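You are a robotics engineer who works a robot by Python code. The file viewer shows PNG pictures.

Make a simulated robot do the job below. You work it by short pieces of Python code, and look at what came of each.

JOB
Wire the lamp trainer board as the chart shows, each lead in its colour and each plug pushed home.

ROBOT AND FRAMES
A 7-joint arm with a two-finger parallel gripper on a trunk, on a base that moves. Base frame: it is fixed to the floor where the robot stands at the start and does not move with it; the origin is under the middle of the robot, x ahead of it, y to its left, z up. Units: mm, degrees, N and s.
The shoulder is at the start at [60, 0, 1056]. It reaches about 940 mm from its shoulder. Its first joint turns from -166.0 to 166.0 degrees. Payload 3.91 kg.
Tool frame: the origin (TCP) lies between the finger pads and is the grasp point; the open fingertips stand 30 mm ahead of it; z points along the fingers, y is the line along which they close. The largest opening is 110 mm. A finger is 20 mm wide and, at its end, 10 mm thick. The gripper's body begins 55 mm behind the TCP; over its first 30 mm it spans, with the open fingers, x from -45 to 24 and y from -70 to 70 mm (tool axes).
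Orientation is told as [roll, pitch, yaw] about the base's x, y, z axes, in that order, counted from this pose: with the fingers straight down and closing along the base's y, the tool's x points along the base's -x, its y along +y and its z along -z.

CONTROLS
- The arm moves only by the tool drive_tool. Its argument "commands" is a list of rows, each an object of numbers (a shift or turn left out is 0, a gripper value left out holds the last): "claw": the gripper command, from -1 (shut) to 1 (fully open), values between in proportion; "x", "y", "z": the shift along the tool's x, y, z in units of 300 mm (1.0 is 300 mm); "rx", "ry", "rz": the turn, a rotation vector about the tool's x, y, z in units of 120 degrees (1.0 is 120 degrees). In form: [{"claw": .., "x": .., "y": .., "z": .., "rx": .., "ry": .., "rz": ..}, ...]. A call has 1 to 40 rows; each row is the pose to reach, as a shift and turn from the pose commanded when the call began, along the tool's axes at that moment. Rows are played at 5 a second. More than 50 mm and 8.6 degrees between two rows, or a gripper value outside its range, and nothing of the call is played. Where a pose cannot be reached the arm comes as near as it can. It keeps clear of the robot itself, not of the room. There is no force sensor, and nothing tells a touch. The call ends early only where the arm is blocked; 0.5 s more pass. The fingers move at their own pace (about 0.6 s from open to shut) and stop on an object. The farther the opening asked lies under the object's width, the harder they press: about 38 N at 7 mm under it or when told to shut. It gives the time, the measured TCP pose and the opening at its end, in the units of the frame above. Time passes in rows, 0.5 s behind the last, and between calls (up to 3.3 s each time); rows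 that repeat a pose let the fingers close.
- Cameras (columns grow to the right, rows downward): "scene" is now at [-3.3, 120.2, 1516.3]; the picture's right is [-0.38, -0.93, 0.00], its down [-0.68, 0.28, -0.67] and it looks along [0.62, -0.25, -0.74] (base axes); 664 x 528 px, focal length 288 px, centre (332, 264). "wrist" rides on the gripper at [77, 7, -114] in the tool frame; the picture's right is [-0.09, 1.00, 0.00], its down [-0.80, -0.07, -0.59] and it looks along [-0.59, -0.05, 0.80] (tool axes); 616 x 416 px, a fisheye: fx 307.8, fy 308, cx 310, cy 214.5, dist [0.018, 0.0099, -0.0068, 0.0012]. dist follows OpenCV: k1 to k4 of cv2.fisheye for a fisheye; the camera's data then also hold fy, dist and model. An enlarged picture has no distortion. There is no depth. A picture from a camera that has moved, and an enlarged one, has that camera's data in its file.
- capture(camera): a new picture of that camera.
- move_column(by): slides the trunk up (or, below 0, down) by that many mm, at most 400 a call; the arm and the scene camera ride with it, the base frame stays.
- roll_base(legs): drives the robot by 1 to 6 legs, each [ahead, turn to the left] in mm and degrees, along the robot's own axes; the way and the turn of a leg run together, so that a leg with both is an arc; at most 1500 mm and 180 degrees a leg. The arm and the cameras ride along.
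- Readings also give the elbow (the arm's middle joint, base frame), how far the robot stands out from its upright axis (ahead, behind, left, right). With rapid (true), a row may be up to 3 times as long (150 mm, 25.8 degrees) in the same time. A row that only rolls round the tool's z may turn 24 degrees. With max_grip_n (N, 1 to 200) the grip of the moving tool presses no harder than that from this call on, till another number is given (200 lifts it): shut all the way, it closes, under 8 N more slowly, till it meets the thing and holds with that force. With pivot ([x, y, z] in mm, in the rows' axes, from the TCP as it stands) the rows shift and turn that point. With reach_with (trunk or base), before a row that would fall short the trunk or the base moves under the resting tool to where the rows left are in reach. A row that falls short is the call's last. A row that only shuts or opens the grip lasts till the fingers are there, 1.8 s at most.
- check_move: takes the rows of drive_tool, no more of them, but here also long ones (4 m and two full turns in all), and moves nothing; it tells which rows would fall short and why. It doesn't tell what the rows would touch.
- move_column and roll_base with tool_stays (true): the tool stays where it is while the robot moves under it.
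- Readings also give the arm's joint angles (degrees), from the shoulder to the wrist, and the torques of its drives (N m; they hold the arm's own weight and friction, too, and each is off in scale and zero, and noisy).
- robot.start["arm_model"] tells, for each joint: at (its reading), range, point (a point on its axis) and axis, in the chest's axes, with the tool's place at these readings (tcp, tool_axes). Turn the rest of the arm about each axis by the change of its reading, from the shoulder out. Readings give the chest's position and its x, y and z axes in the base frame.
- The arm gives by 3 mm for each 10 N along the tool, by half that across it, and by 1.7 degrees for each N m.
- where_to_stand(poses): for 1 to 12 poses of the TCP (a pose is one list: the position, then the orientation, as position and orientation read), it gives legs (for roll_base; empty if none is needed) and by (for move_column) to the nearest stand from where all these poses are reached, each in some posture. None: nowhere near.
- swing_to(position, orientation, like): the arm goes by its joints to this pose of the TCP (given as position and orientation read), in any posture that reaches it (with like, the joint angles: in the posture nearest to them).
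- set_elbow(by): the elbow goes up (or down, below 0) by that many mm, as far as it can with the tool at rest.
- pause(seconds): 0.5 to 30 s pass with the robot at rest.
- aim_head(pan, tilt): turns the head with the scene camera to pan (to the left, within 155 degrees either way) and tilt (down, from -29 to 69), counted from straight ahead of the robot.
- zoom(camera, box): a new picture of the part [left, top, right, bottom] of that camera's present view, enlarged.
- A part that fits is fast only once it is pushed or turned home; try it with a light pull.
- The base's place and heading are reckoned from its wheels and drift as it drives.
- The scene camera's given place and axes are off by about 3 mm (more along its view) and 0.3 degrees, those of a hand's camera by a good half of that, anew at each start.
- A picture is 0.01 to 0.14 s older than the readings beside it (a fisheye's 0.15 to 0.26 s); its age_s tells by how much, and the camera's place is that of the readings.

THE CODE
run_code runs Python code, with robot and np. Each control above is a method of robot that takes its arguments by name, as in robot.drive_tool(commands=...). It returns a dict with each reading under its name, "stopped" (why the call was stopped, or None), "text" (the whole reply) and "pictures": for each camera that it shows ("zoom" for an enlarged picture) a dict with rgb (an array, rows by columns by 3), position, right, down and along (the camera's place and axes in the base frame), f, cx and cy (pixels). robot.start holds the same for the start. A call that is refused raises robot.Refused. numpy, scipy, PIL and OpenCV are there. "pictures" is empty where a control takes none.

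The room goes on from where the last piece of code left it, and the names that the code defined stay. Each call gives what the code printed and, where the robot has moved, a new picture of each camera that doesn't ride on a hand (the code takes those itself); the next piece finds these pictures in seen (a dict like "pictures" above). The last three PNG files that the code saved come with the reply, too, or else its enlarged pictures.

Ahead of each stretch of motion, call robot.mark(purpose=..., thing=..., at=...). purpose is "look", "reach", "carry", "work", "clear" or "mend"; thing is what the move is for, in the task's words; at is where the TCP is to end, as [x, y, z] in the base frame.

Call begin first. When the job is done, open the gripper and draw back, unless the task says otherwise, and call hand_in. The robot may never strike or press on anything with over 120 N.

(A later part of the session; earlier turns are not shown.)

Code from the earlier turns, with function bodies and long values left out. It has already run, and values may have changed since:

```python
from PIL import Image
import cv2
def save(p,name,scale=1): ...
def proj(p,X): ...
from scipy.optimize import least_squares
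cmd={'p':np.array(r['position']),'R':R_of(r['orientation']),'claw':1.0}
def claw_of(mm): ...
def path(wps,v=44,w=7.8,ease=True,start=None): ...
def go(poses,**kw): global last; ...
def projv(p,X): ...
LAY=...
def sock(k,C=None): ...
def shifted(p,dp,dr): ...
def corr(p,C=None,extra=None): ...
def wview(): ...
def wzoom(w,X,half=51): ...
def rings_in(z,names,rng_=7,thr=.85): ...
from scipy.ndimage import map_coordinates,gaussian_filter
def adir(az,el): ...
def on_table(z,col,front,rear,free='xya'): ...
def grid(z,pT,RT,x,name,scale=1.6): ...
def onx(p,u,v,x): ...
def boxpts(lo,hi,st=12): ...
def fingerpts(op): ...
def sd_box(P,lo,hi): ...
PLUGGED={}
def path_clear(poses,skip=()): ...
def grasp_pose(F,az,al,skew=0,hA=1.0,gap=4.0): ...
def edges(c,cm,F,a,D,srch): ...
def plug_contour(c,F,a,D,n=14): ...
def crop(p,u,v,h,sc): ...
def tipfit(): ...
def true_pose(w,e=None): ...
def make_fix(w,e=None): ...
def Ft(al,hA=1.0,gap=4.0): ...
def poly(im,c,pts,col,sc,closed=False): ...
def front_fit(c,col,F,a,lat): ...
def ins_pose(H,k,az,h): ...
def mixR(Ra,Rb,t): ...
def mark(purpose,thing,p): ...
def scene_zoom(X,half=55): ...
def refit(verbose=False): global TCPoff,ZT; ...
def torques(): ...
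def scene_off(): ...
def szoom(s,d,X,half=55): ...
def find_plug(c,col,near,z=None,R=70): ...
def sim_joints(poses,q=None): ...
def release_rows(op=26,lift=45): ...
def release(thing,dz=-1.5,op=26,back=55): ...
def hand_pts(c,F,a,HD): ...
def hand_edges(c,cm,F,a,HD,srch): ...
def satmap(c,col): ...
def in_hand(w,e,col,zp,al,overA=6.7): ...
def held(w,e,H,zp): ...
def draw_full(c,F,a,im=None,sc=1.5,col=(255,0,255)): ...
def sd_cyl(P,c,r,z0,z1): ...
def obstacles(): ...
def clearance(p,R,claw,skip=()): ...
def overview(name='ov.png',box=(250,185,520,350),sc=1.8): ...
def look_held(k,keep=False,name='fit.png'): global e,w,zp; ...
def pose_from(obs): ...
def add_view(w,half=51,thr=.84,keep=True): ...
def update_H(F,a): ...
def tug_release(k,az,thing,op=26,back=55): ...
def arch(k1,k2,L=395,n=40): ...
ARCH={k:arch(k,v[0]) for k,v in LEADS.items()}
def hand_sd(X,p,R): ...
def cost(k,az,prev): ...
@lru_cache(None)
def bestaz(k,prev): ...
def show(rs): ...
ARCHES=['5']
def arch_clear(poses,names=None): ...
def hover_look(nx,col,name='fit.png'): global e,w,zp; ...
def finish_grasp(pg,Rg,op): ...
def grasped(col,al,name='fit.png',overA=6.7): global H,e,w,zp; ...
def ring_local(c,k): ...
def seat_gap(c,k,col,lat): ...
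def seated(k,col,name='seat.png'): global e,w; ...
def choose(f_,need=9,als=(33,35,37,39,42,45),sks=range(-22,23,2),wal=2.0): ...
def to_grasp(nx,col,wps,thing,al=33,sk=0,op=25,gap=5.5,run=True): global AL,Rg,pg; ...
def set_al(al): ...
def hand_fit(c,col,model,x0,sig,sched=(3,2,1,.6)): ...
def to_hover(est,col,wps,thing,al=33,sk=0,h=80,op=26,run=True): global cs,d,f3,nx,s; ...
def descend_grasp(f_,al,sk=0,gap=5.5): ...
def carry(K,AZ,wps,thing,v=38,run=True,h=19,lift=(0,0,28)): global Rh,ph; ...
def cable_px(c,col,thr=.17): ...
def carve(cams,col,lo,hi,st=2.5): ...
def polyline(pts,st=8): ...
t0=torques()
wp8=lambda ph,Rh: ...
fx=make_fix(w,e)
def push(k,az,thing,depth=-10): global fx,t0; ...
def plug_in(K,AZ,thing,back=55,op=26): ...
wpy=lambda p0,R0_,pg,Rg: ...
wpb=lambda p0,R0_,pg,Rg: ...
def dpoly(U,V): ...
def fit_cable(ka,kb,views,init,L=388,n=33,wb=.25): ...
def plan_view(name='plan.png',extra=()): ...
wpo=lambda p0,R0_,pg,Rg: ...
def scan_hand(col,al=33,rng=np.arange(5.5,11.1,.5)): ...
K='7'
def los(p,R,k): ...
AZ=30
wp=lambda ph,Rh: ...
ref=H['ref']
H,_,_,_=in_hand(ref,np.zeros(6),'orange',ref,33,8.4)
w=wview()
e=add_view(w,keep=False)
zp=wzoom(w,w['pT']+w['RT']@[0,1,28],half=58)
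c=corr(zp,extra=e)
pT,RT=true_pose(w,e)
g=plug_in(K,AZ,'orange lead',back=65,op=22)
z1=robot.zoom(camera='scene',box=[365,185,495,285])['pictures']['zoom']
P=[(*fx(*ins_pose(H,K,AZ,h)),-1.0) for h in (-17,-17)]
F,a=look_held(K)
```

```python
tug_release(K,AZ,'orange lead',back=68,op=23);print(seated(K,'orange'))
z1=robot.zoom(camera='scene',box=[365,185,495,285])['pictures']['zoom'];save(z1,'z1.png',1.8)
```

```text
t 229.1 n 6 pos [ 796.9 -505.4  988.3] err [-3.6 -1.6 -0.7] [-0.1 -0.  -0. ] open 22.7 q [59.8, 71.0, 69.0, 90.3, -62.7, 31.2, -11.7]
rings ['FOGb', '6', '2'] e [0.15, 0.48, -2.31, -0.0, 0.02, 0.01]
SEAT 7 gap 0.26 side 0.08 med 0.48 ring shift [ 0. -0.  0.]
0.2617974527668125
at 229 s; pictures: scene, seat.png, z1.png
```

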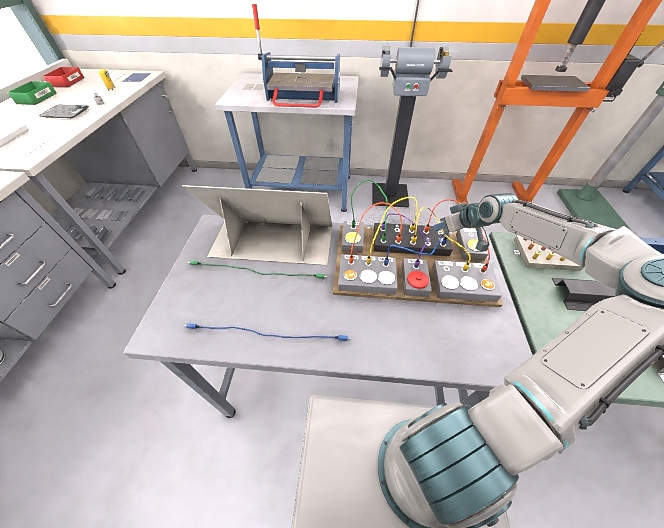

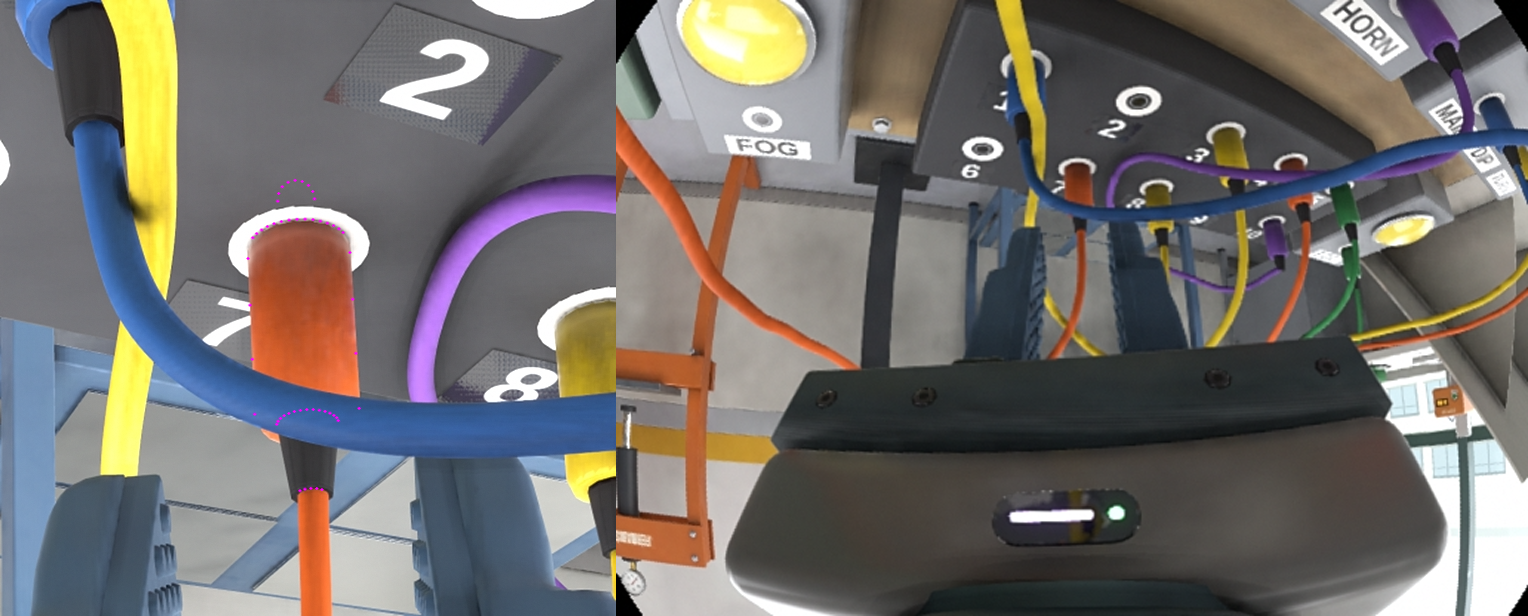

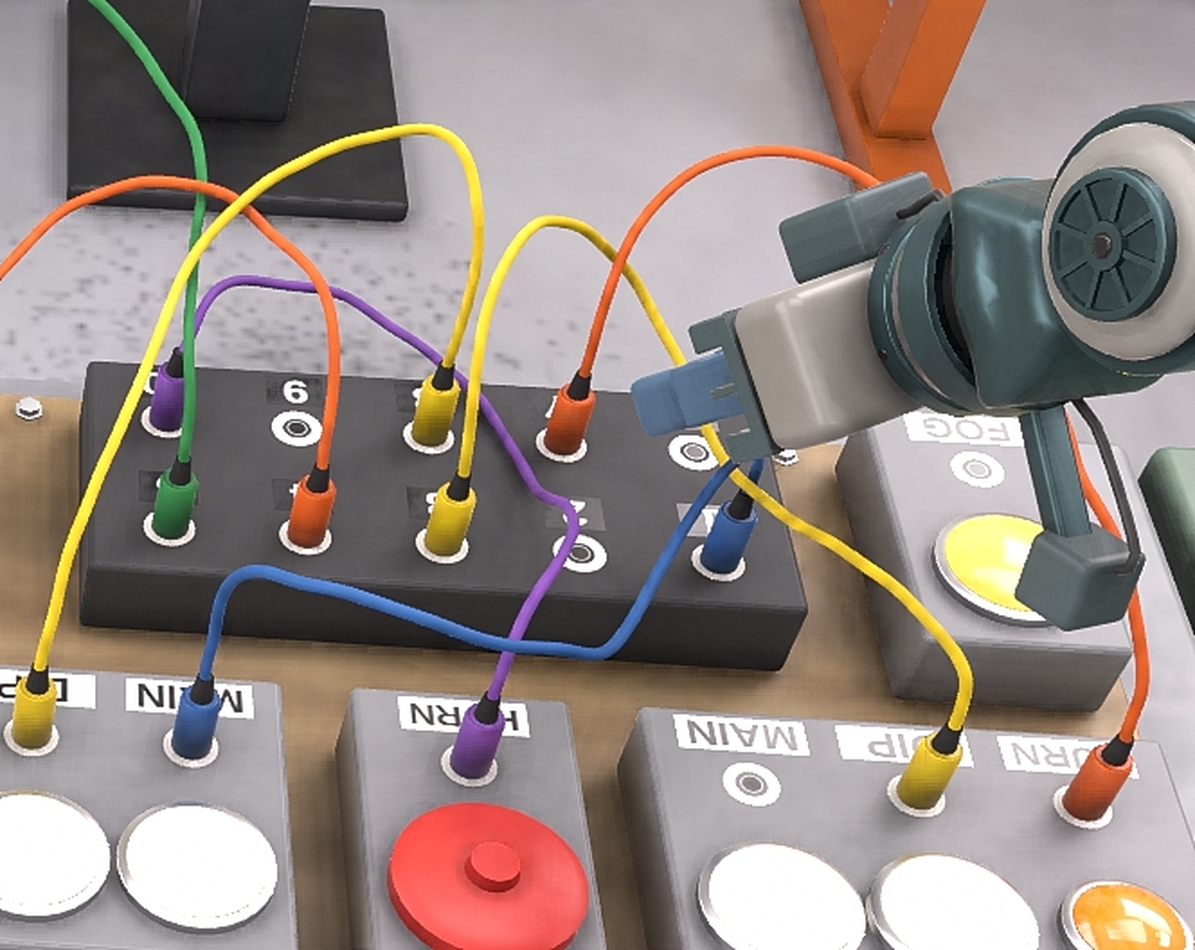

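```python
ARCH['7']=polyline([sock('7')+[0,0,36],(860,-474,990),(858,-495,1045),(835,-545,1062),(790,-595,1035),(735,-622,1000),(697,-628,965),sock('TURNb')+[0,0,36]],7);ARCHES.append('7')
s,d=scene_off();cs=szoom(s,d,(448,-205,857));nx=find_plug(cs,'blue',(448,-208));save(draw_full(cs,nx['F'],nx['a'],sc=1.1),'zs.png')
wpb=lambda p0,R0_,pg,Rg:[((750,-512,1035),0.0),((640,-470,1080),.25),((510,-310,1030),.75),(pg+[5,-8,75],1.0)]
P=to_grasp(nx,'blue',wpb,'blue lead',al=33,sk=0,op=27,run=False)
for j in ('7','1'): print(j,[round(hand_sd(ARCH[j],p,R).min()) for p,R,_ in P])
```

```text
blue plug [ 449.2 -220.9  857.1] az -89.2 med 0.16 n 56
at grasp {'fing': (116.3, 'board'), 'body': (98.7, 'board'), 'cam': (183.4, 'hlR')}
22 {'fing': (26.0, 'table', 17), 'body': (41.9, 'table', 17), 'cam': (94.9, 'plugDIPb', 0)} {'5': (150, 0), '4': (106, 0), '10': (46, 0), '8': (81, 0), '3': (38, 0), '1': (16, 0), '7': (23, 0)}
every row is in reach
[[ 62.3  69.3  70.   93.2 -62.3  31.2 -11.3   0. ]
 [ 71.   48.5  76.9 113.6 -60.3  44.   -9.9   0. ]
 [ 55.1  36.5  73.3 124.6 -63.7  59.8  -3.6   0. ]
 [ 18.7  44.2  61.3 125.1 -63.8  84.5   7.3   0. ]
 [-12.5  67.6  48.4 110.4 -62.4 100.1  13.2   0. ]
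 [-14.4  73.1  45.4 107.5 -65.7  97.9  14.6   0. ]]
7 [23, 59, 90, 119, 149, 172, 194, 217, 241, 266, 293, 321, 353, 390, 426, 450, 461, 464, 466, 467, 468, 468]
1 [16, 28, 49, 62, 59, 55, 57, 56, 57, 68, 86, 109, 135, 165, 198, 227, 246, 251, 254, 255, 255, 255]
at 229 s; pictures: scene, zs.png
```

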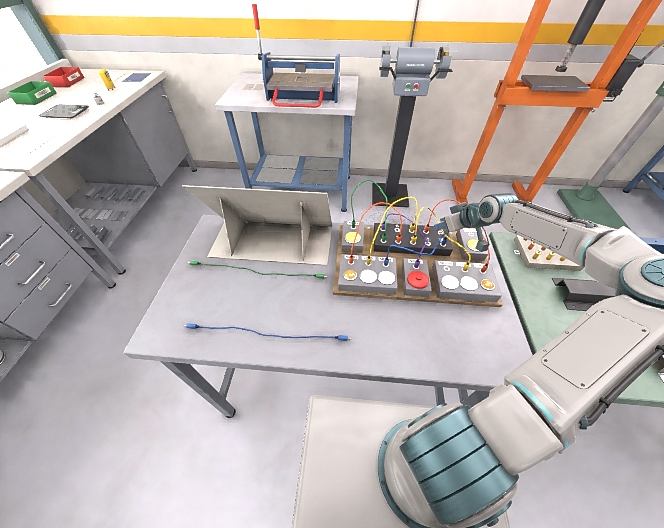

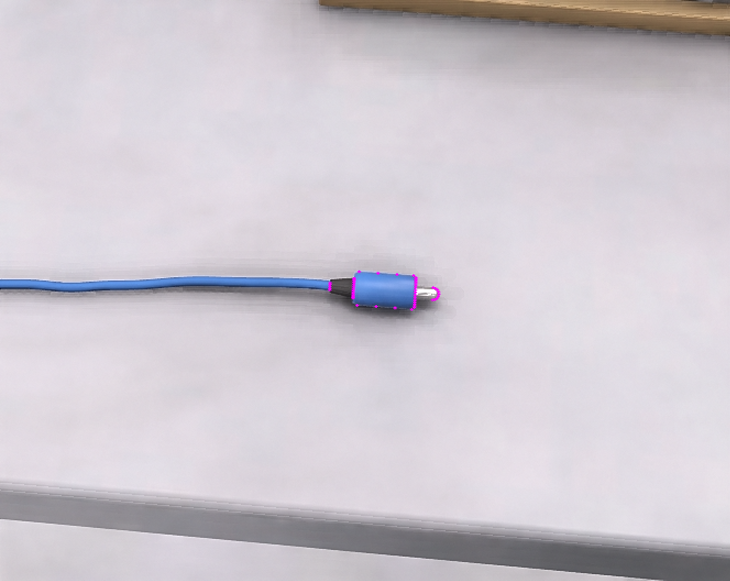

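```python
P=to_grasp(nx,'blue',wpb,'blue lead',al=33,sk=0,op=27,run=True)
o=scan_hand('blue',rng=np.arange(5.5,8.1,.5))
K='MAINb';AZ=10
wp=lambda ph,Rh:[((452,-370,928),.18),((480,-480,955),.5),((572,-548,990),.82),(ph+[-22,-6,32],1.0)]
P=carry(K,AZ,wp,'blue lead',run=False,lift=(0,-18,25))
```

```text
at grasp {'fing': (116.3, 'board'), 'body': (98.7, 'board'), 'cam': (183.4, 'hlR')}
22 {'fing': (26.0, 'table', 17), 'body': (41.9, 'table', 17), 'cam': (94.9, 'plugDIPb', 0)} {'5': (150, 0), '4': (106, 0), '10': (46, 0), '8': (81, 0), '3': (38, 0), '1': (16, 0), '7': (23, 0)}
every row is in reach
t 234.1 n 22 pos [ 446.5 -182.5  874.3] err [-2.3  2.3  2.7] [-0.2 -0.   0.1] open 12.4 q [-16.8, 70.0, 42.9, 108.0, -62.7, 95.8, 13.2]
rings ['MAINb', '6', '2'] e [-0.64, 0.23, -0.64, -0.13, -0.15, -0.07]
in hand [ 5.93  0.28 42.81] al 31.38 gap 8.82 A over table 0.64 yaw,tilt [0.6  1.27] med 0.24
torques [-1.06, -17.57, 3.83, -1.75, -0.43, -0.59, 0.23]
5.5 cost [0.291, 0.33] nose up -0.3 -> rest height 6.5 gap 9.4
6.0 cost [0.257, 0.296] nose up -0.9 -> rest height 6.5 gap 9.2
6.5 cost [0.256, 0.291] nose up -1.4 -> rest height 6.5 gap 8.8
7.0 cost [0.282, 0.273] nose up -2.0 -> rest height 6.5 gap 8.5
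7.5 cost [0.328, 0.325] nose up -2.5 -> rest height 6.5 gap 8.2
8.0 cost [0.389, 0.447] nose up -3.0 -> rest height 6.5 gap 7.8
seat {'fing': (13.4, 'lens-161,-95'), 'body': (56.5, 'plugDIPb'), 'cam': (95.9, 'lens-161,-150')}
21 {'fing': (23.9, 'lens-161,-95', 18), 'body': (49.3, 'table', 0), 'cam': (110.8, 'lens-161,-150', 18)} {'5': (193, 19), '4': (159, 19), '10': (68, 19), '8': (176, 19), '3': (27, 18), '1': (40, 19), '7': (71, 19)}
every row is in reach
[[-14.9  68.2  43.1 110.5 -63.1  95.1  13.    0. ]
 [  7.2  53.5  42.9 132.3 -72.4  78.8  20.6   0. ]
 [ 34.9  38.2  43.7 141.6 -84.2  54.6  24.1   0. ]
 [ 59.2  31.3  46.4 136.1 -80.3  29.5  17.5   0. ]
 [ 64.7  39.2  49.1 123.1 -70.7  16.   21.2   0. ]
 [ 44.1  40.8  27.8 116.2 -72.6   0.2  35.9   0. ]]
at 234 s; pictures: scene, fit.png
```

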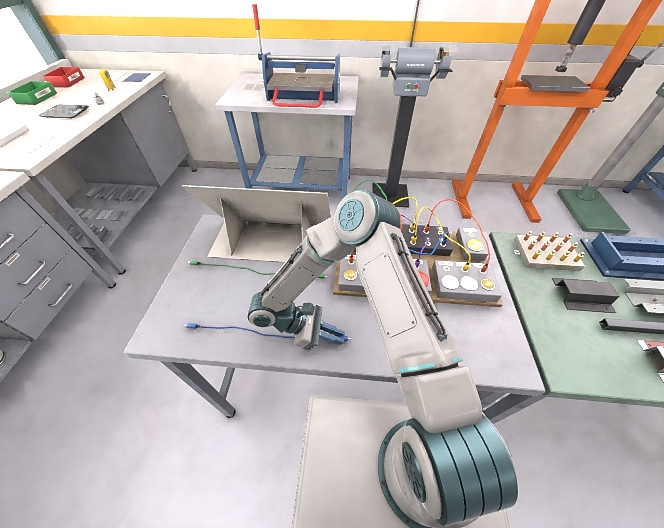

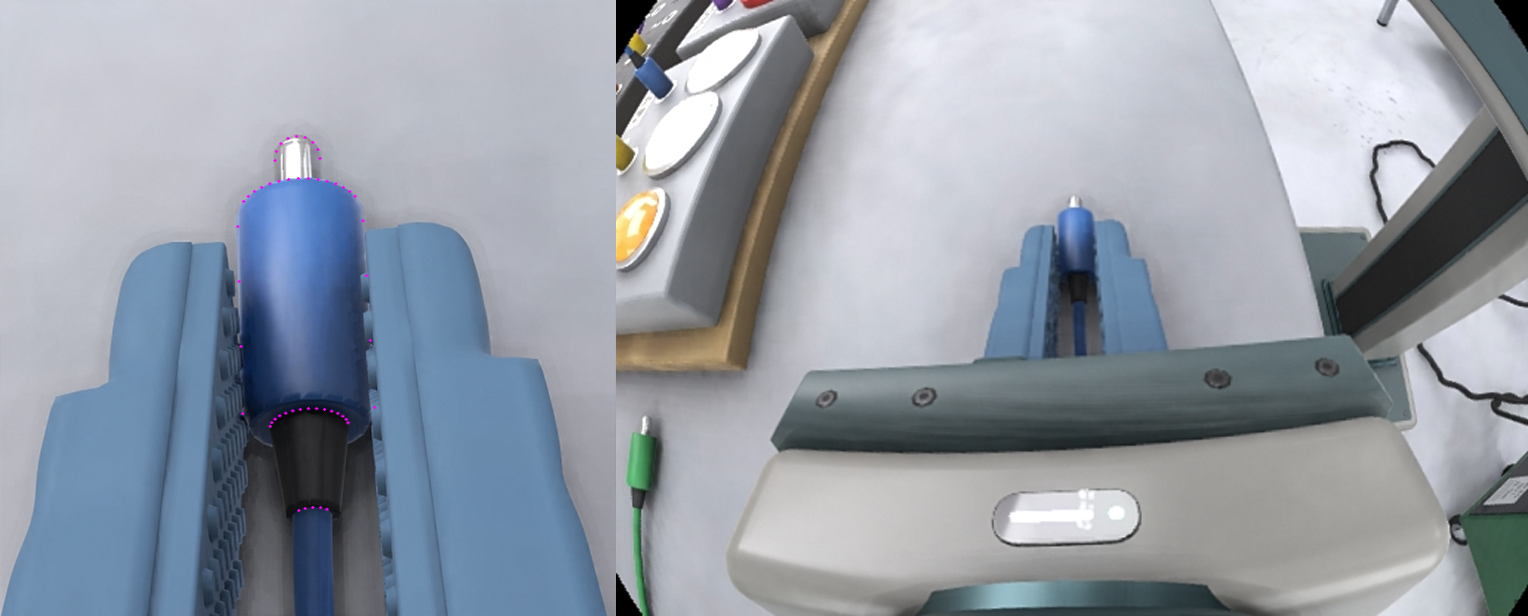

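```python
for az in (-15,-8,0,10,20):
    ph,Rh=ins_pose(H,K,az,19);p0=cmd['p'];R0_=cmd['R']
    W=[(p0+(0,-18,25),R0_)]+[(np.array(p_,float),mixR(R0_,Rh,t)) for p_,t in wp(ph,Rh)]+[(ph,Rh)]
    P=path(W,v=38)+[(*ins_pose(H,K,az,h),-1) for h in (15,11,8,4,0)];Q=sim_joints(P)
    print(az,Q[-6],Q[-1],arch_clear(P[-1:],['1','3']),clearance(*P[-1][:2],claw_of(26),('hlL','horn','fuse'))['fing'])
```

```text
-15 [  51.2   46.5   45.4  118.9 -111.    28.1   94.6    0. ] [  51.2   49.6   45.3  118.7 -115.6   29.8   97.6    0. ] {'1': (10, 0), '3': (35, 0)} (12.6, 'lens-161,-95')
-8 [  54.4   47.6   47.2  118.7 -110.7   24.8   85.8    0. ] [  54.6   50.9   47.4  118.5 -115.6   26.6   88.8    0. ] {'1': (16, 0), '3': (34, 0)} (14.0, 'lens-161,-95')
0 [  56.5   48.    47.4  117.9 -107.4   19.6   73.6    0. ] [  57.    51.6   48.   117.7 -113.    21.8   77.1    0. ] {'1': (22, 0), '3': (33, 0)} (15.5, 'lens-161,-95')
10 [ 44.2  40.9  27.9 116.2 -72.6   0.2  35.8   0.1] [ 35.9  41.2  17.5 115.9 -68.   -6.1  33.8   0. ] {'1': (29, 0), '3': (32, 0)} (13.4, 'lens-161,-95')
20 [ 60.9  50.5  48.4 113.6 -65.2  12.4  10.2   0. ] [ 57.7  50.8  43.6 113.4 -67.4   8.9  12.6   0. ] {'1': (37, 0), '3': (29, 0)} (11.1, 'lens-161,-95')
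at 234 s; pictures: none, as the robot has not moved
```

```python
AZ=0
F,a=carry(K,AZ,wp,'blue lead',run=True,lift=(0,-18,25))
```

```text
seat {'fing': (15.5, 'lens-161,-95'), 'body': (57.5, 'hornk'), 'cam': (96.0, 'lens-161,-95')}
21 {'fing': (24.8, 'lens-161,-95', 18), 'body': (49.6, 'table', 0), 'cam': (111.0, 'lens-161,-95', 18)} {'5': (183, 19), '4': (156, 19), '10': (67, 19), '8': (167, 19), '3': (27, 18), '1': (33, 19), '7': (78, 19)}
every row is in reach
t 238.7 n 21 pos [ 673.8 -514.5  960.6] err [-0.5  2.3  1.9] [ 0.1 -0.   0.2] open 12.0 q [50.9, 43.0, 39.8, 118.0, -106.8, 13.4, 77.0]
rings ['MAINb', '9'] e [-0.01, -0.17, -0.61, 0.01, -0.01, -0.05]
slip along,side,yaw,pivot [-0.06 -0.24 -0.64  0.14] med 0.45 axis [-0.   -0.01 -1.  ]
F - socket [ 0.24  1.76 20.07] tip [ 0.23  1.66 10.07]
at 239 s; pictures: scene, fit.png, ov.png
```

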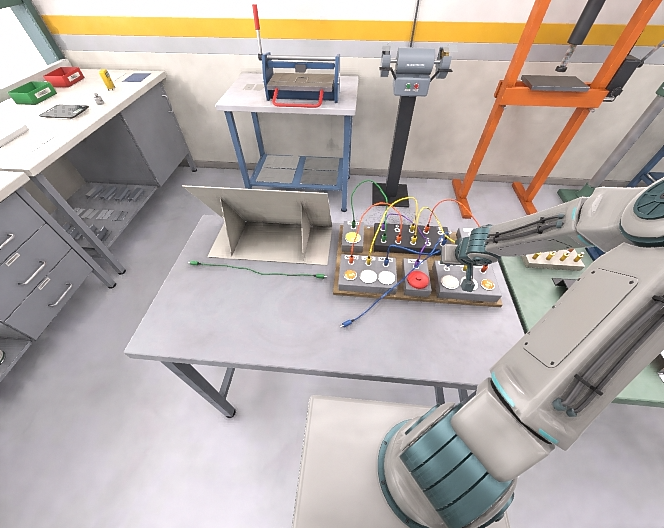

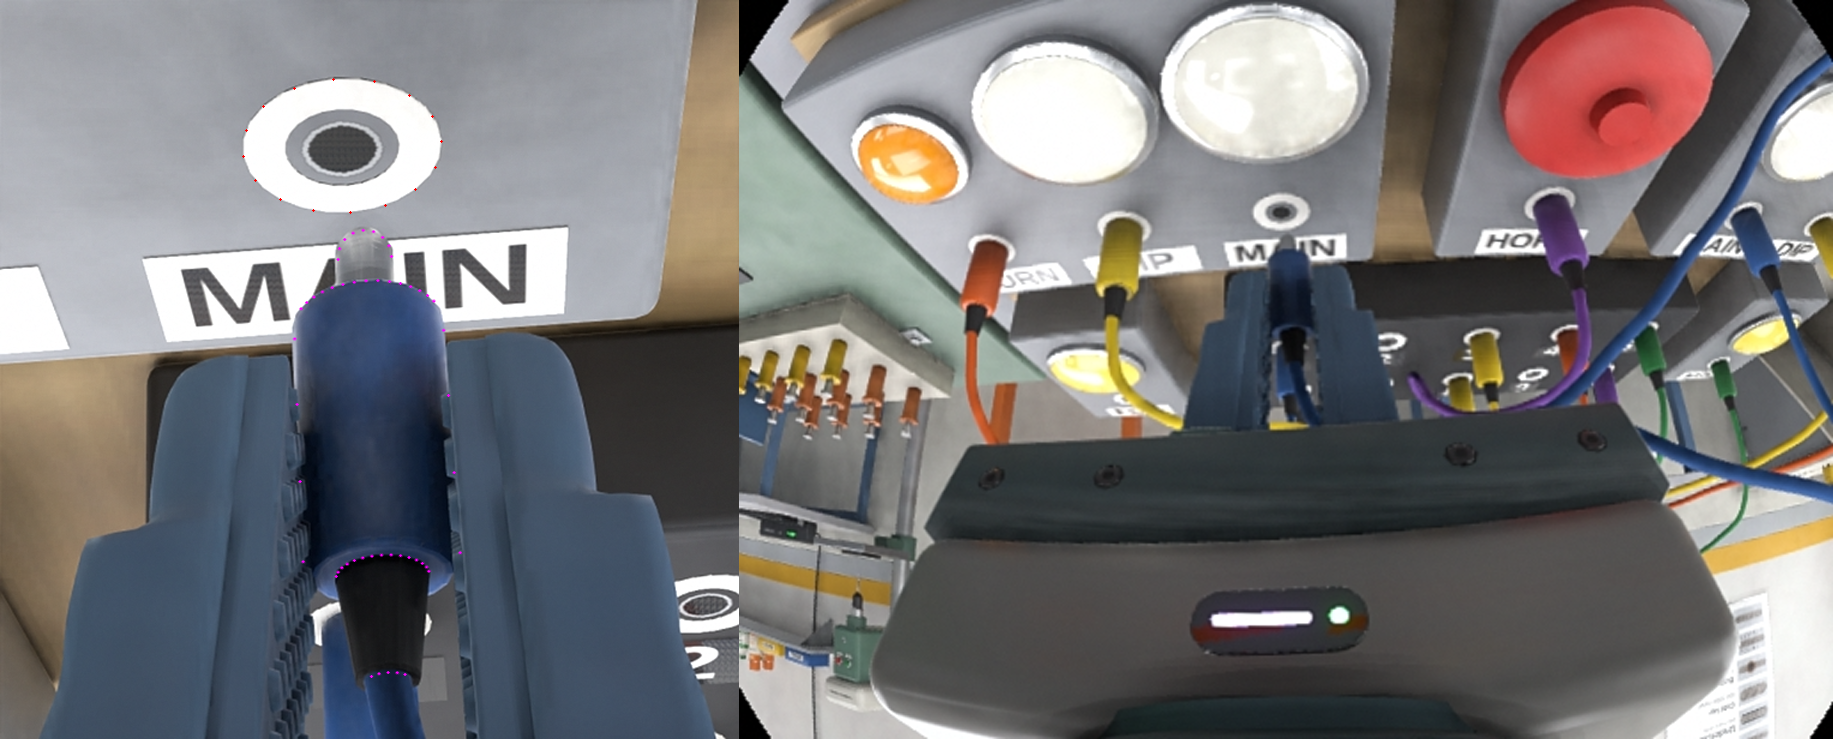

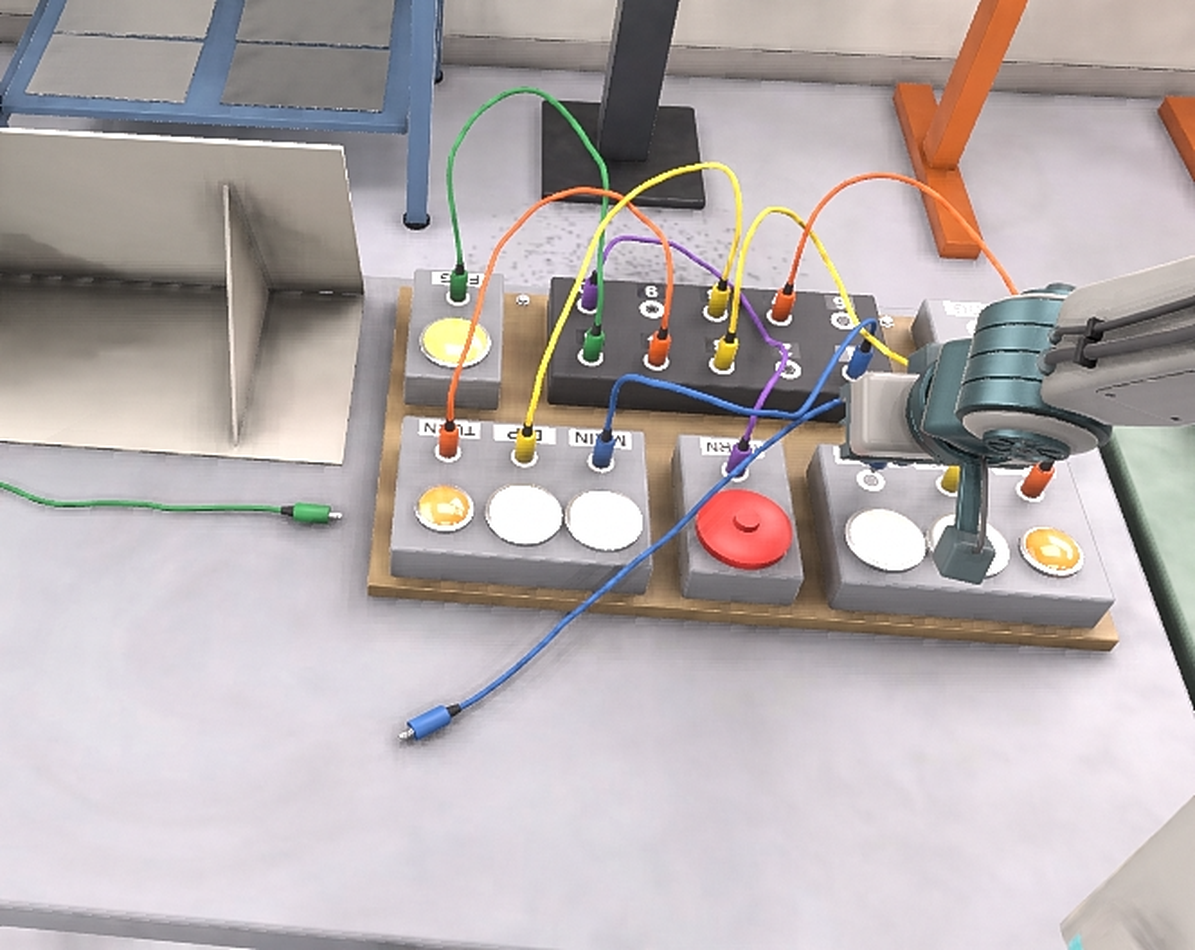

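```python
push.__defaults__=(-12.5,)
g=plug_in(K,AZ,'blue lead',back=60,op=30);print(g)
```

```text
cmd-true [-0.22 -2.07 -0.98] [-0.06  0.08 -0.19]
t 240.3 n 7 pos [ 673.9 -518.5  938.1] err [-0.1  0.4 11.9] [-0.2 -1.3  0.1] open 12.1 q [55.3, 49.4, 44.9, 118.1, -118.2, 18.6, 83.8]
torque change [-0.  10.9 -6.   6.9  0.8  0.4  0. ]
rings ['9'] e [0.16, -0.18, 0.25, 0.0, -0.01, -0.01]
slip along,side,yaw,pivot [-0.43  0.33  0.2  -0.03] med 0.37 axis [ 0.02  0.   -1.  ]
F - socket [ 0.27 -0.26  0.42] tip [ 0.49 -0.26 -9.58]
SEAT MAINb gap 0.1 side -0.03 med 0.73 ring shift [ 0.3 -0.3  0. ]
t 242.1 n 6 pos [ 643.9 -518.7  990.9] err [ 1.2  0.1 -0.4] [ 0.2 -0.2  0.1] open 30.1 q [52.9, 35.0, 38.4, 123.1, -101.8, 8.0, 74.4]
rings [] e [0.0, 0.0, 0.0, 0.0, 0.0, 0.0]
SEAT MAINb gap 0.9 side -0.12 med 0.89 ring shift [ 1.4 -2.2  0. ]
0.902260783939225
at 242 s; pictures: scene, fit.png, seat.png
```

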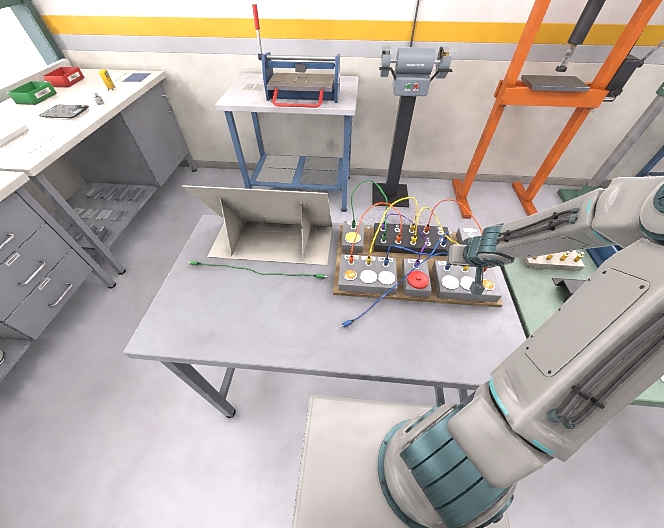

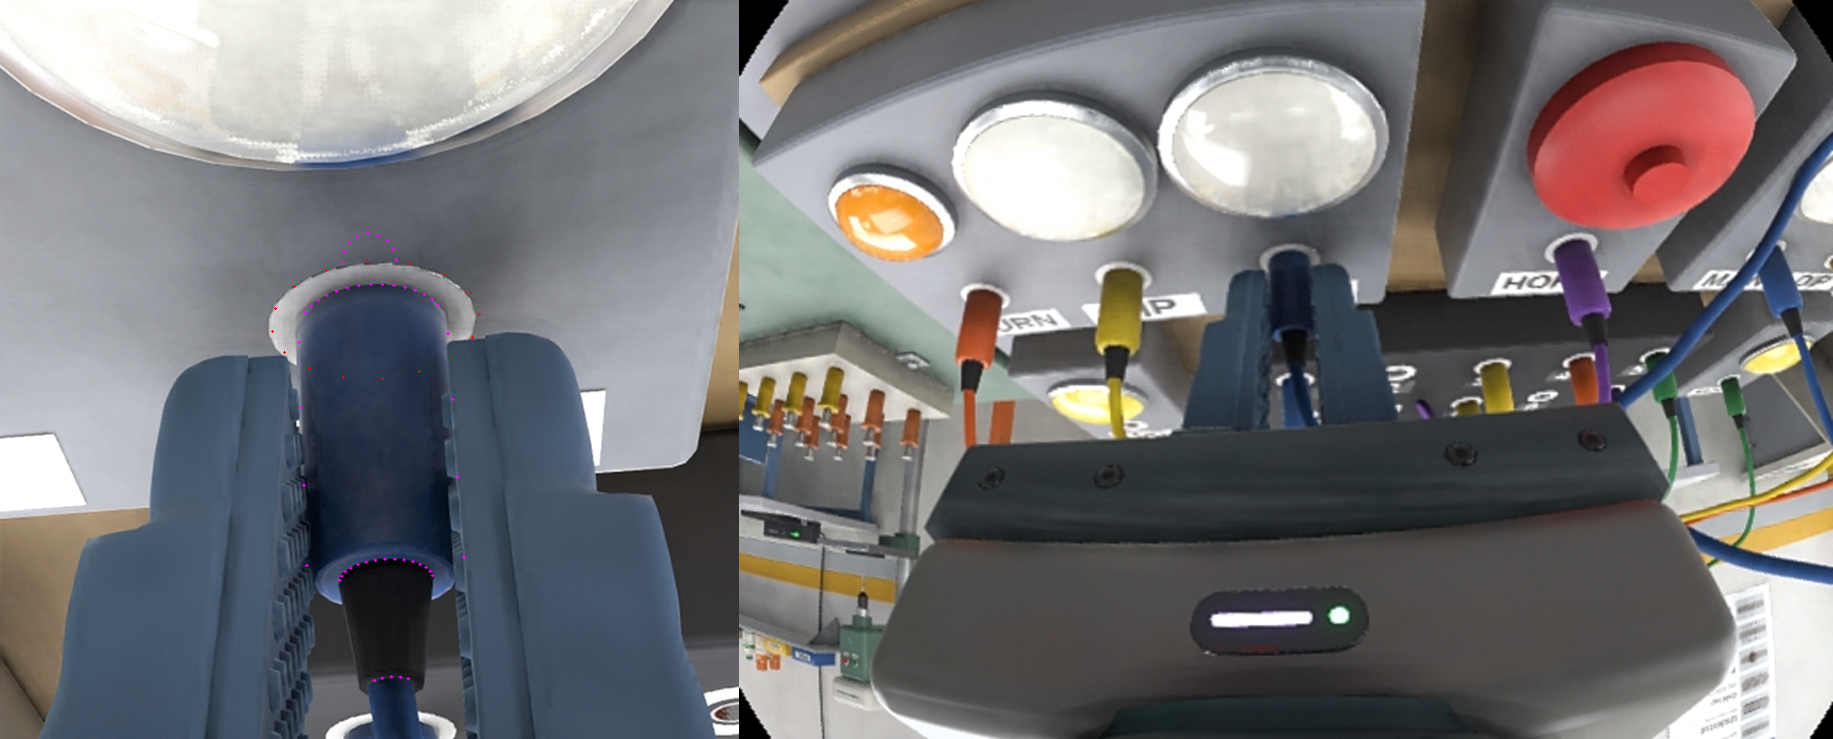

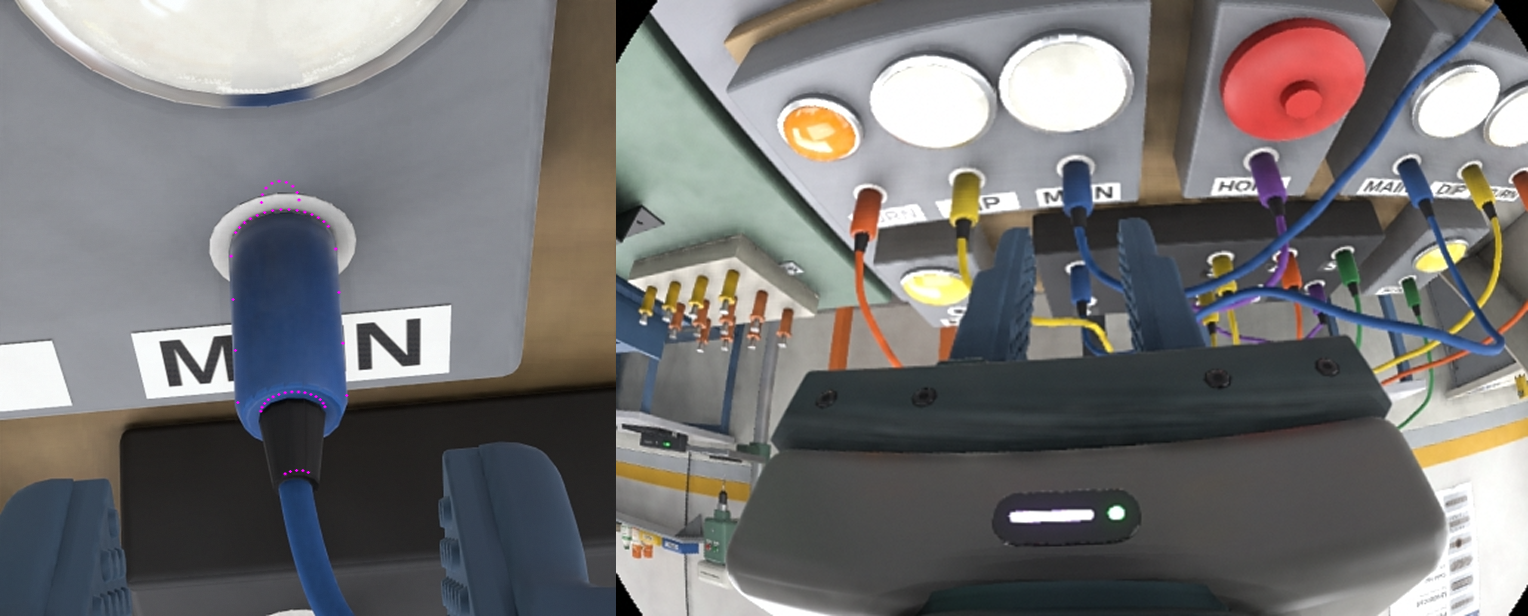

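```python
def arc_obs(z,k,e,srch):
    c=corr(z,extra=e);X=sock(k);v=c['position']-X;a0=np.arctan2(v[1],v[0])
    if '_g' not in z: z['_g']=gaussian_filter(z['rgb'].astype('f4').min(2),.8)
    th=a0+np.radians(np.linspace(-88,88,23));U=np.c_[np.cos(th),np.sin(th),0*th]
    uv=np.array(projv(c,X+U*9.55)).T;tg=np.array(projv(c,X+U*9.55+np.c_[-U[:,1],U[:,0],0*th]*.2)).T-uv;n=np.c_[tg[:,1],-tg[:,0]];n/=np.linalg.norm(n,axis=1)[:,None]
    n*=np.sign(((uv-proj(c,X))*n).sum(1))[:,None];px=c['f']/((X-c['position'])@c['along']);s_=np.arange(-srch*px,srch*px,.25)
    S=uv[:,None]+n[:,None]*s_[None,:,None];g=map_coordinates(z['_g'],[S[...,1],S[...,0]],order=1,mode='nearest');gr=-np.gradient(g,axis=1)*4
    j=gr.argmax(1);ok=(gr.max(1)>6)&(j>0)&(j<len(s_)-1)&(g[np.arange(len(j)),np.maximum(j-10,0)]>130)&(uv.min(1)>3)&(uv.max(1)<612)
    return (z,(X+U*9.55)[ok],(uv+n*s_[j][:,None])[ok],n[ok],px)
add_view0=add_view if 'add_view0' not in globals() else add_view0
def add_view(w,half=51,thr=.84,keep=True):
    c=corr(w);obs=[];done=set();Z={}
    for k in LAY:
        X=sock(k)
        if k in done or (X-c['position'])@c['along']<20: continue
        u,v=proj(c,X)
        if not(8<u<608 and 8<v<235): continue
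        if k in PLUGGED:
            if np.linalg.norm(X-c['position'])<300 and (c['position']-X)[2]/np.linalg.norm(X-c['position'])>.3: Z[k]=wzoom(w,X,half)
            continue
        z=wzoom(w,X,half);o=[x for x in rings_in(z,[n for n in LAY if n not in PLUGGED and n not in done],6,thr)];obs+=o;done|={x[1] for x in o}
    e=pose_from(obs)
    for srch in ((3.0,1.5,.7,.4) if len(obs)<2 else (1.2,.6,.4)):
        A={k:arc_obs(z,k,e,srch) for k,z in Z.items()};A={k:o for k,o in A.items() if len(o[1])>=12}
        def f(y):
            rr=[]
            for m,k,uv in obs:
                c=corr(m,extra=y);X=sock(k);rr.append((proj(c,X)-uv)/c['f']*np.linalg.norm(X-c['position'])/.06)
            for z,X,uv,n,px in A.values(): rr.append(((np.array(projv(corr(z,extra=y),X)).T-uv)*n).sum(1)/px/.25)
            return np.concatenate(rr+[y/[1.5,1.5,1.5,.12,.12,.12]])
        s_=least_squares(f,e,loss='cauchy',f_scale=max(1,srch*3));e=s_.x
    print('rings',[o[1] for o in obs],'arcs',{k:len(o[1]) for k,o in A.items()},'e',np.round(e,2).tolist(),'med',round(float(np.median(np.abs(s_.fun))),2))
    return e
print(seated('MAINb','blue'))
for k,col in (('DIPb','yellow'),('TURNb','orange'),('HORN','purple'),('MAINa','blue'),('DIPa','yellow')):
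    z=wzoom(w,sock(k)+[0,0,14]);c=corr(z,extra=e);v=sock(k)-c['position'];lat=np.cross([0,0,1.],v);seat_gap(c,k,col,lat/np.linalg.norm(lat))
s,d=scene_off();print(d);cs=szoom(s,d,(505,-225,857));nx=find_plug(cs,'blue',(497,-215));print(choose(nx));overview()
```

```text
rings [] arcs {'MAINa': 23, 'HORN': 23, 'MAINb': 23, 'DIPb': 23, 'TURNb': 23} e [1.12, 1.93, -2.35, 0.13, 0.0, 0.03] med 0.17
SEAT MAINb gap 0.42 side -0.17 med 0.39 ring shift [0. 0. 0.]
0.4215888223294356
SEAT DIPb gap 0.21 side 0.04 med 0.21 ring shift [-0. -0.  0.]
SEAT TURNb gap 0.15 side 0.14 med 0.33 ring shift [ 0. -0.  0.]
SEAT HORN gap 0.16 side 0.02 med 0.42 ring shift [0. 0. 0.]
SEAT MAINa gap 0.26 side -0.12 med 0.4 ring shift [ 0.2 -0.1  0. ]
SEAT DIPa gap 0.38 side 0.15 med 0.31 ring shift [-0.  -0.1  0. ]
[ 0.3 -0.1  0. ]
blue plug [ 487.6 -206.   857.1] az 123.9 med 0.18 n 49
al 33 skew -14 {'fing': (54.0, 'hlR'), 'body': (11.2, 'hlR'), 'cam': (105.8, 'lens-161,150')}
(33, -14)
at 242 s; pictures: seat.png, ov.png
```

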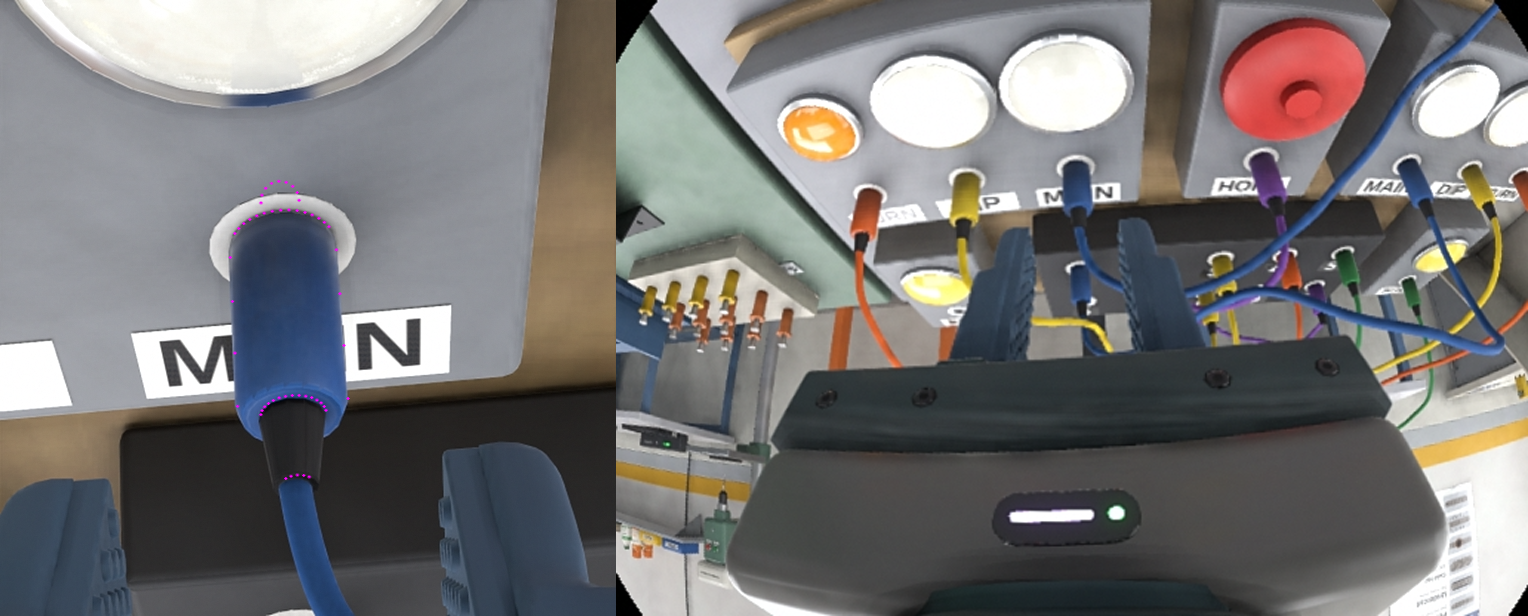

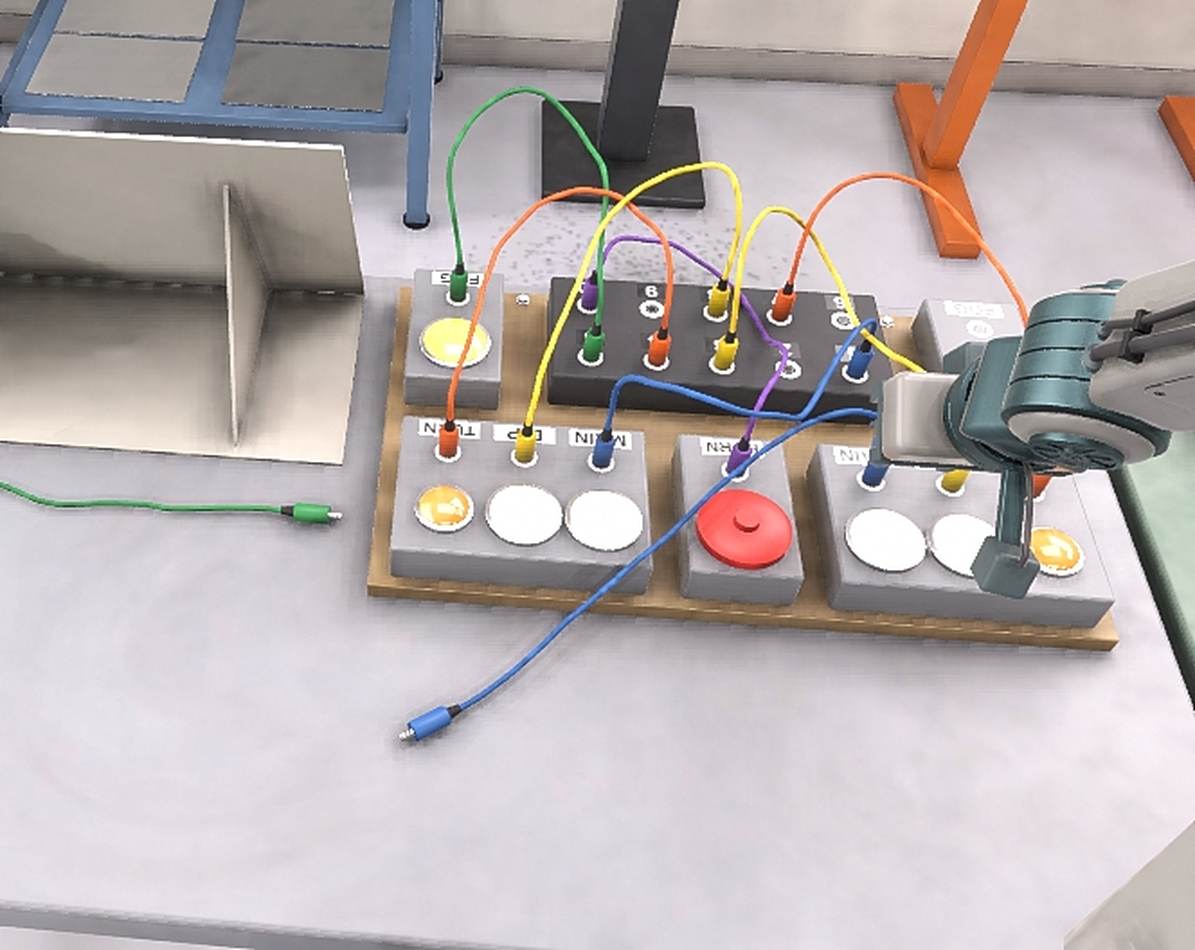

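```python
zo=robot.zoom(camera='scene',box=[250,185,520,350])['pictures']['zoom'];cs=shifted(corr(zo),-d,np.zeros(3));cw=corr(w,extra=e)
to=np.array([(790,285),(803,245),(822,200),(850,180),(885,175),(925,190),(965,222),(1000,270),(1022,305),(1038,345),(1053,395),(1056,435),(1047,462)])/1.8
wo=(np.array([(862,255),(862,290),(872,325),(898,365)])-[616,0])/(912/616)
O7=fit_cable('7','TURNb',[(cs,to,True,.8),(cw,wo,False,.6)],ARCH['7'][3:-3:4]);print(O7[::2]);ARCH['7']=polyline(O7,7)
Hn=dict(H,F=np.array([4.8,-.3,40.7]),a=np.array([np.sin(np.radians(34)),0,np.cos(np.radians(34))]))
for K_ in ('6','2','FOGb'):
  for az in (-50,-40,-30,-20,-10,0,15,30,45,60,75,90):
    p,R=ins_pose(Hn,K_,az,0);p2=p+[0,0,19]
    print(K_,az,{j:v[0] for j,v in arch_clear([(p,R,0),(p2,R,0),(p-R[:,2]*55,R,0)],['10','8','3','1','7']).items()},min(clearance(p,R,claw_of(26),('fuse','fogL','board')).values()),'los',los(p2,R,K_),los(p,R,K_))
plan_view()
```

```text
cost 9.1
[[ 855.5 -471.8  936.1]
 [ 855.8 -471.7  960.4]
 [ 855.1 -472.   984.6]
 [ 852.6 -472.3 1008.7]
 [ 845.8 -476.1 1031.4]
 [ 835.5 -485.3 1051.2]
 [ 821.8 -499.7 1065. ]
 [ 805.4 -516.9 1069.1]
 [ 789.  -534.4 1065.7]
 [ 773.7 -550.9 1056.9]
 [ 759.6 -566.2 1044.5]
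 [ 746.7 -581.3 1030.5]
 [ 734.1 -594.1 1014.3]
 [ 721.2 -605.1  996.9]
 [ 707.5 -615.   979.5]
 [ 696.3 -622.3  959.4]
 [ 691.6 -626.9  936.1]]
6 -50 {'10': 37, '8': 1, '3': -9, '1': -3, '7': -9} (0.8, 'plug7') los {'3': 15} {'10': 24, '3': 19}
6 -40 {'10': 15, '8': 20, '3': -8, '1': -4, '7': -5} (3.0, 'plug7') los {'3': 12} {'10': 19, '3': 16}
6 -30 {'10': 11, '8': 31, '3': -9, '1': -2, '7': 0} (8.1, 'plug7') los {'3': 9} {'10': 19, '3': 13}
6 -20 {'10': 17, '8': 40, '3': -10, '1': 0, '7': -1} (11.7, 'plug7') los {'3': 5, '1': 11} {'3': 9, '1': 8}
6 -10 {'10': 29, '8': 46, '3': -9, '1': 1, '7': -9} (14.6, 'plug7') los {'3': 0, '1': 3} {'3': 4, '1': 11}
6 0 {'10': 26, '8': 53, '3': -7, '1': 0, '7': -19} (17.6, 'plug7') los {'3': 3, '1': 2} {'3': 2, '1': 3}
6 15 {'10': 38, '8': 67, '3': -1, '1': -3, '7': -27} (14.5, 'plug1') los {'3': 15, '1': 12} {'3': 9, '1': 12}
6 30 {'10': 43, '8': 77, '3': 2, '1': 1, '7': -27} (9.5, 'plug1') los {'7': 11} {'7': 19}
6 45 {'10': 45, '8': 80, '3': 5, '1': 15, '7': -20} (8.9, 'plug1') los {} {}
6 60 {'10': 48, '8': 85, '3': 6, '1': 28, '7': -2} (15.0, 'plug1') los {} {}
6 75 {'10': 52, '8': 90, '3': 9, '1': 34, '7': 16} (20.8, 'plug1') los {} {}
6 90 {'10': 57, '8': 93, '3': 12, '1': 36, '7': 33} (24.8, 'plug1') los {} {}
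2 -50 {'10': -10, '8': 7, '3': 6, '1': 5, '7': 38} (0.8, 'plug3') los {'10': 7} {'10': 9}
2 -40 {'10': -10, '8': 23, '3': 13, '1': -3, '7': 41} (3.0, 'plug3') los {'10': 9} {'10': 11}
2 -30 {'10': -9, '8': 36, '3': 20, '1': -7, '7': 44} (8.1, 'plug3') los {'10': 9} {'10': 12}
2 -20 {'10': -10, '8': 48, '3': 22, '1': -11, '7': 48} (11.7, 'plug3') los {'10': 4, '1': 12} {'10': 4, '1': 16}
2 -10 {'10': -10, '8': 56, '3': 21, '1': -7, '7': 45} (14.6, 'plug3') los {'10': 14, '1': 9} {'10': 17, '1': 3}
2 0 {'10': -7, '8': 58, '3': 21, '1': -8, '7': 34} (17.6, 'plug3') los {'10': 17, '1': 3} {'10': 17, '1': 11}
2 15 {'10': -5, '8': 63, '3': 7, '1': -8, '7': 17} (13.8, 'plug1') los {'10': 17, '1': 19} {'10': 17}
2 30 {'10': -4, '8': 69, '3': 10, '1': -9, '7': 1} (8.8, 'plug1') los {'10': 17} {'10': 17}
2 45 {'10': -2, '8': 70, '3': 7, '1': -8, '7': -16} (1.6, 'plug1') los {'10': 17, '3': 16} {'10': 17, '3': 10}
2 60 {'10': 1, '8': 66, '3': 4, '1': -10, '7': -26} (5.1, 'plug1') los {'10': 17, '3': 2, '7': 11} {'10': 17, '3': 1, '7': 13}
2 75 {'10': 4, '8': 61, '3': 3, '1': -9, '7': -25} (8.0, 'plug1') los {'10': 17, '3': 2, '1': 15} {'10': 17, '3': 4, '1': 15}
2 90 {'10': 7, '8': 56, '3': 4, '1': -9, '7': -21} (13.3, 'plug1') los {'10': 17, '3': 1, '1': 2} {'10': 17, '3': 5, '1': 3}
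FOGb -50 {'10': 41, '8': 89, '3': 28, '1': 1, '7': -41} (1.0, 'lens2,-205') los {} {'1': 16}
FOGb -40 {'10': 55, '8': 106, '3': 17, '1': 13, '7': -37} (2.6, 'lens2,-205') los {} {'3': 24}
FOGb -30 {'10': 80, '8': 123, '3': 11, '1': 34, '7': -30} (5.6, 'lens2,-205') los {} {'3': 23}
FOGb -20 {'10': 99, '8': 137, '3': 12, '1': 33, '7': -21} (8.4, 'lens2,-205') los {'7': 25} {}
FOGb -10 {'10': 106, '8': 147, '3': 21, '1': 41, '7': -15} (10.4, 'lens2,-205') los {'7': 6} {'7': 14}
FOGb 0 {'10': 117, '8': 154, '3': 41, '1': 54, '7': -7} (12.7, 'lens2,-205') los {'7': 14} {'7': 8}
FOGb 15 {'10': 136, '8': 165, '3': 56, '1': 72, '7': 8} (9.4, 'lens2,-205') los {} {}
FOGb 30 {'10': 146, '8': 179, '3': 74, '1': 85, '7': 31} (5.5, 'lens2,-205') los {} {}
FOGb 45 {'10': 148, '8': 185, '3': 90, '1': 97, '7': 53} (1.3, 'lens2,-205') los {} {}
FOGb 60 {'10': 151, '8': 189, '3': 101, '1': 98, '7': 63} (0.9, 'lens2,-205') los {} {}
FOGb 75 {'10': 156, '8': 194, '3': 105, '1': 101, '7': 74} (1.3, 'lens2,-205') los {} {}
FOGb 90 {'10': 161, '8': 198, '3': 110, '1': 105, '7': 88} (3.4, 'lens2,-205') los {} {}
at 242 s; pictures: plan.png
```

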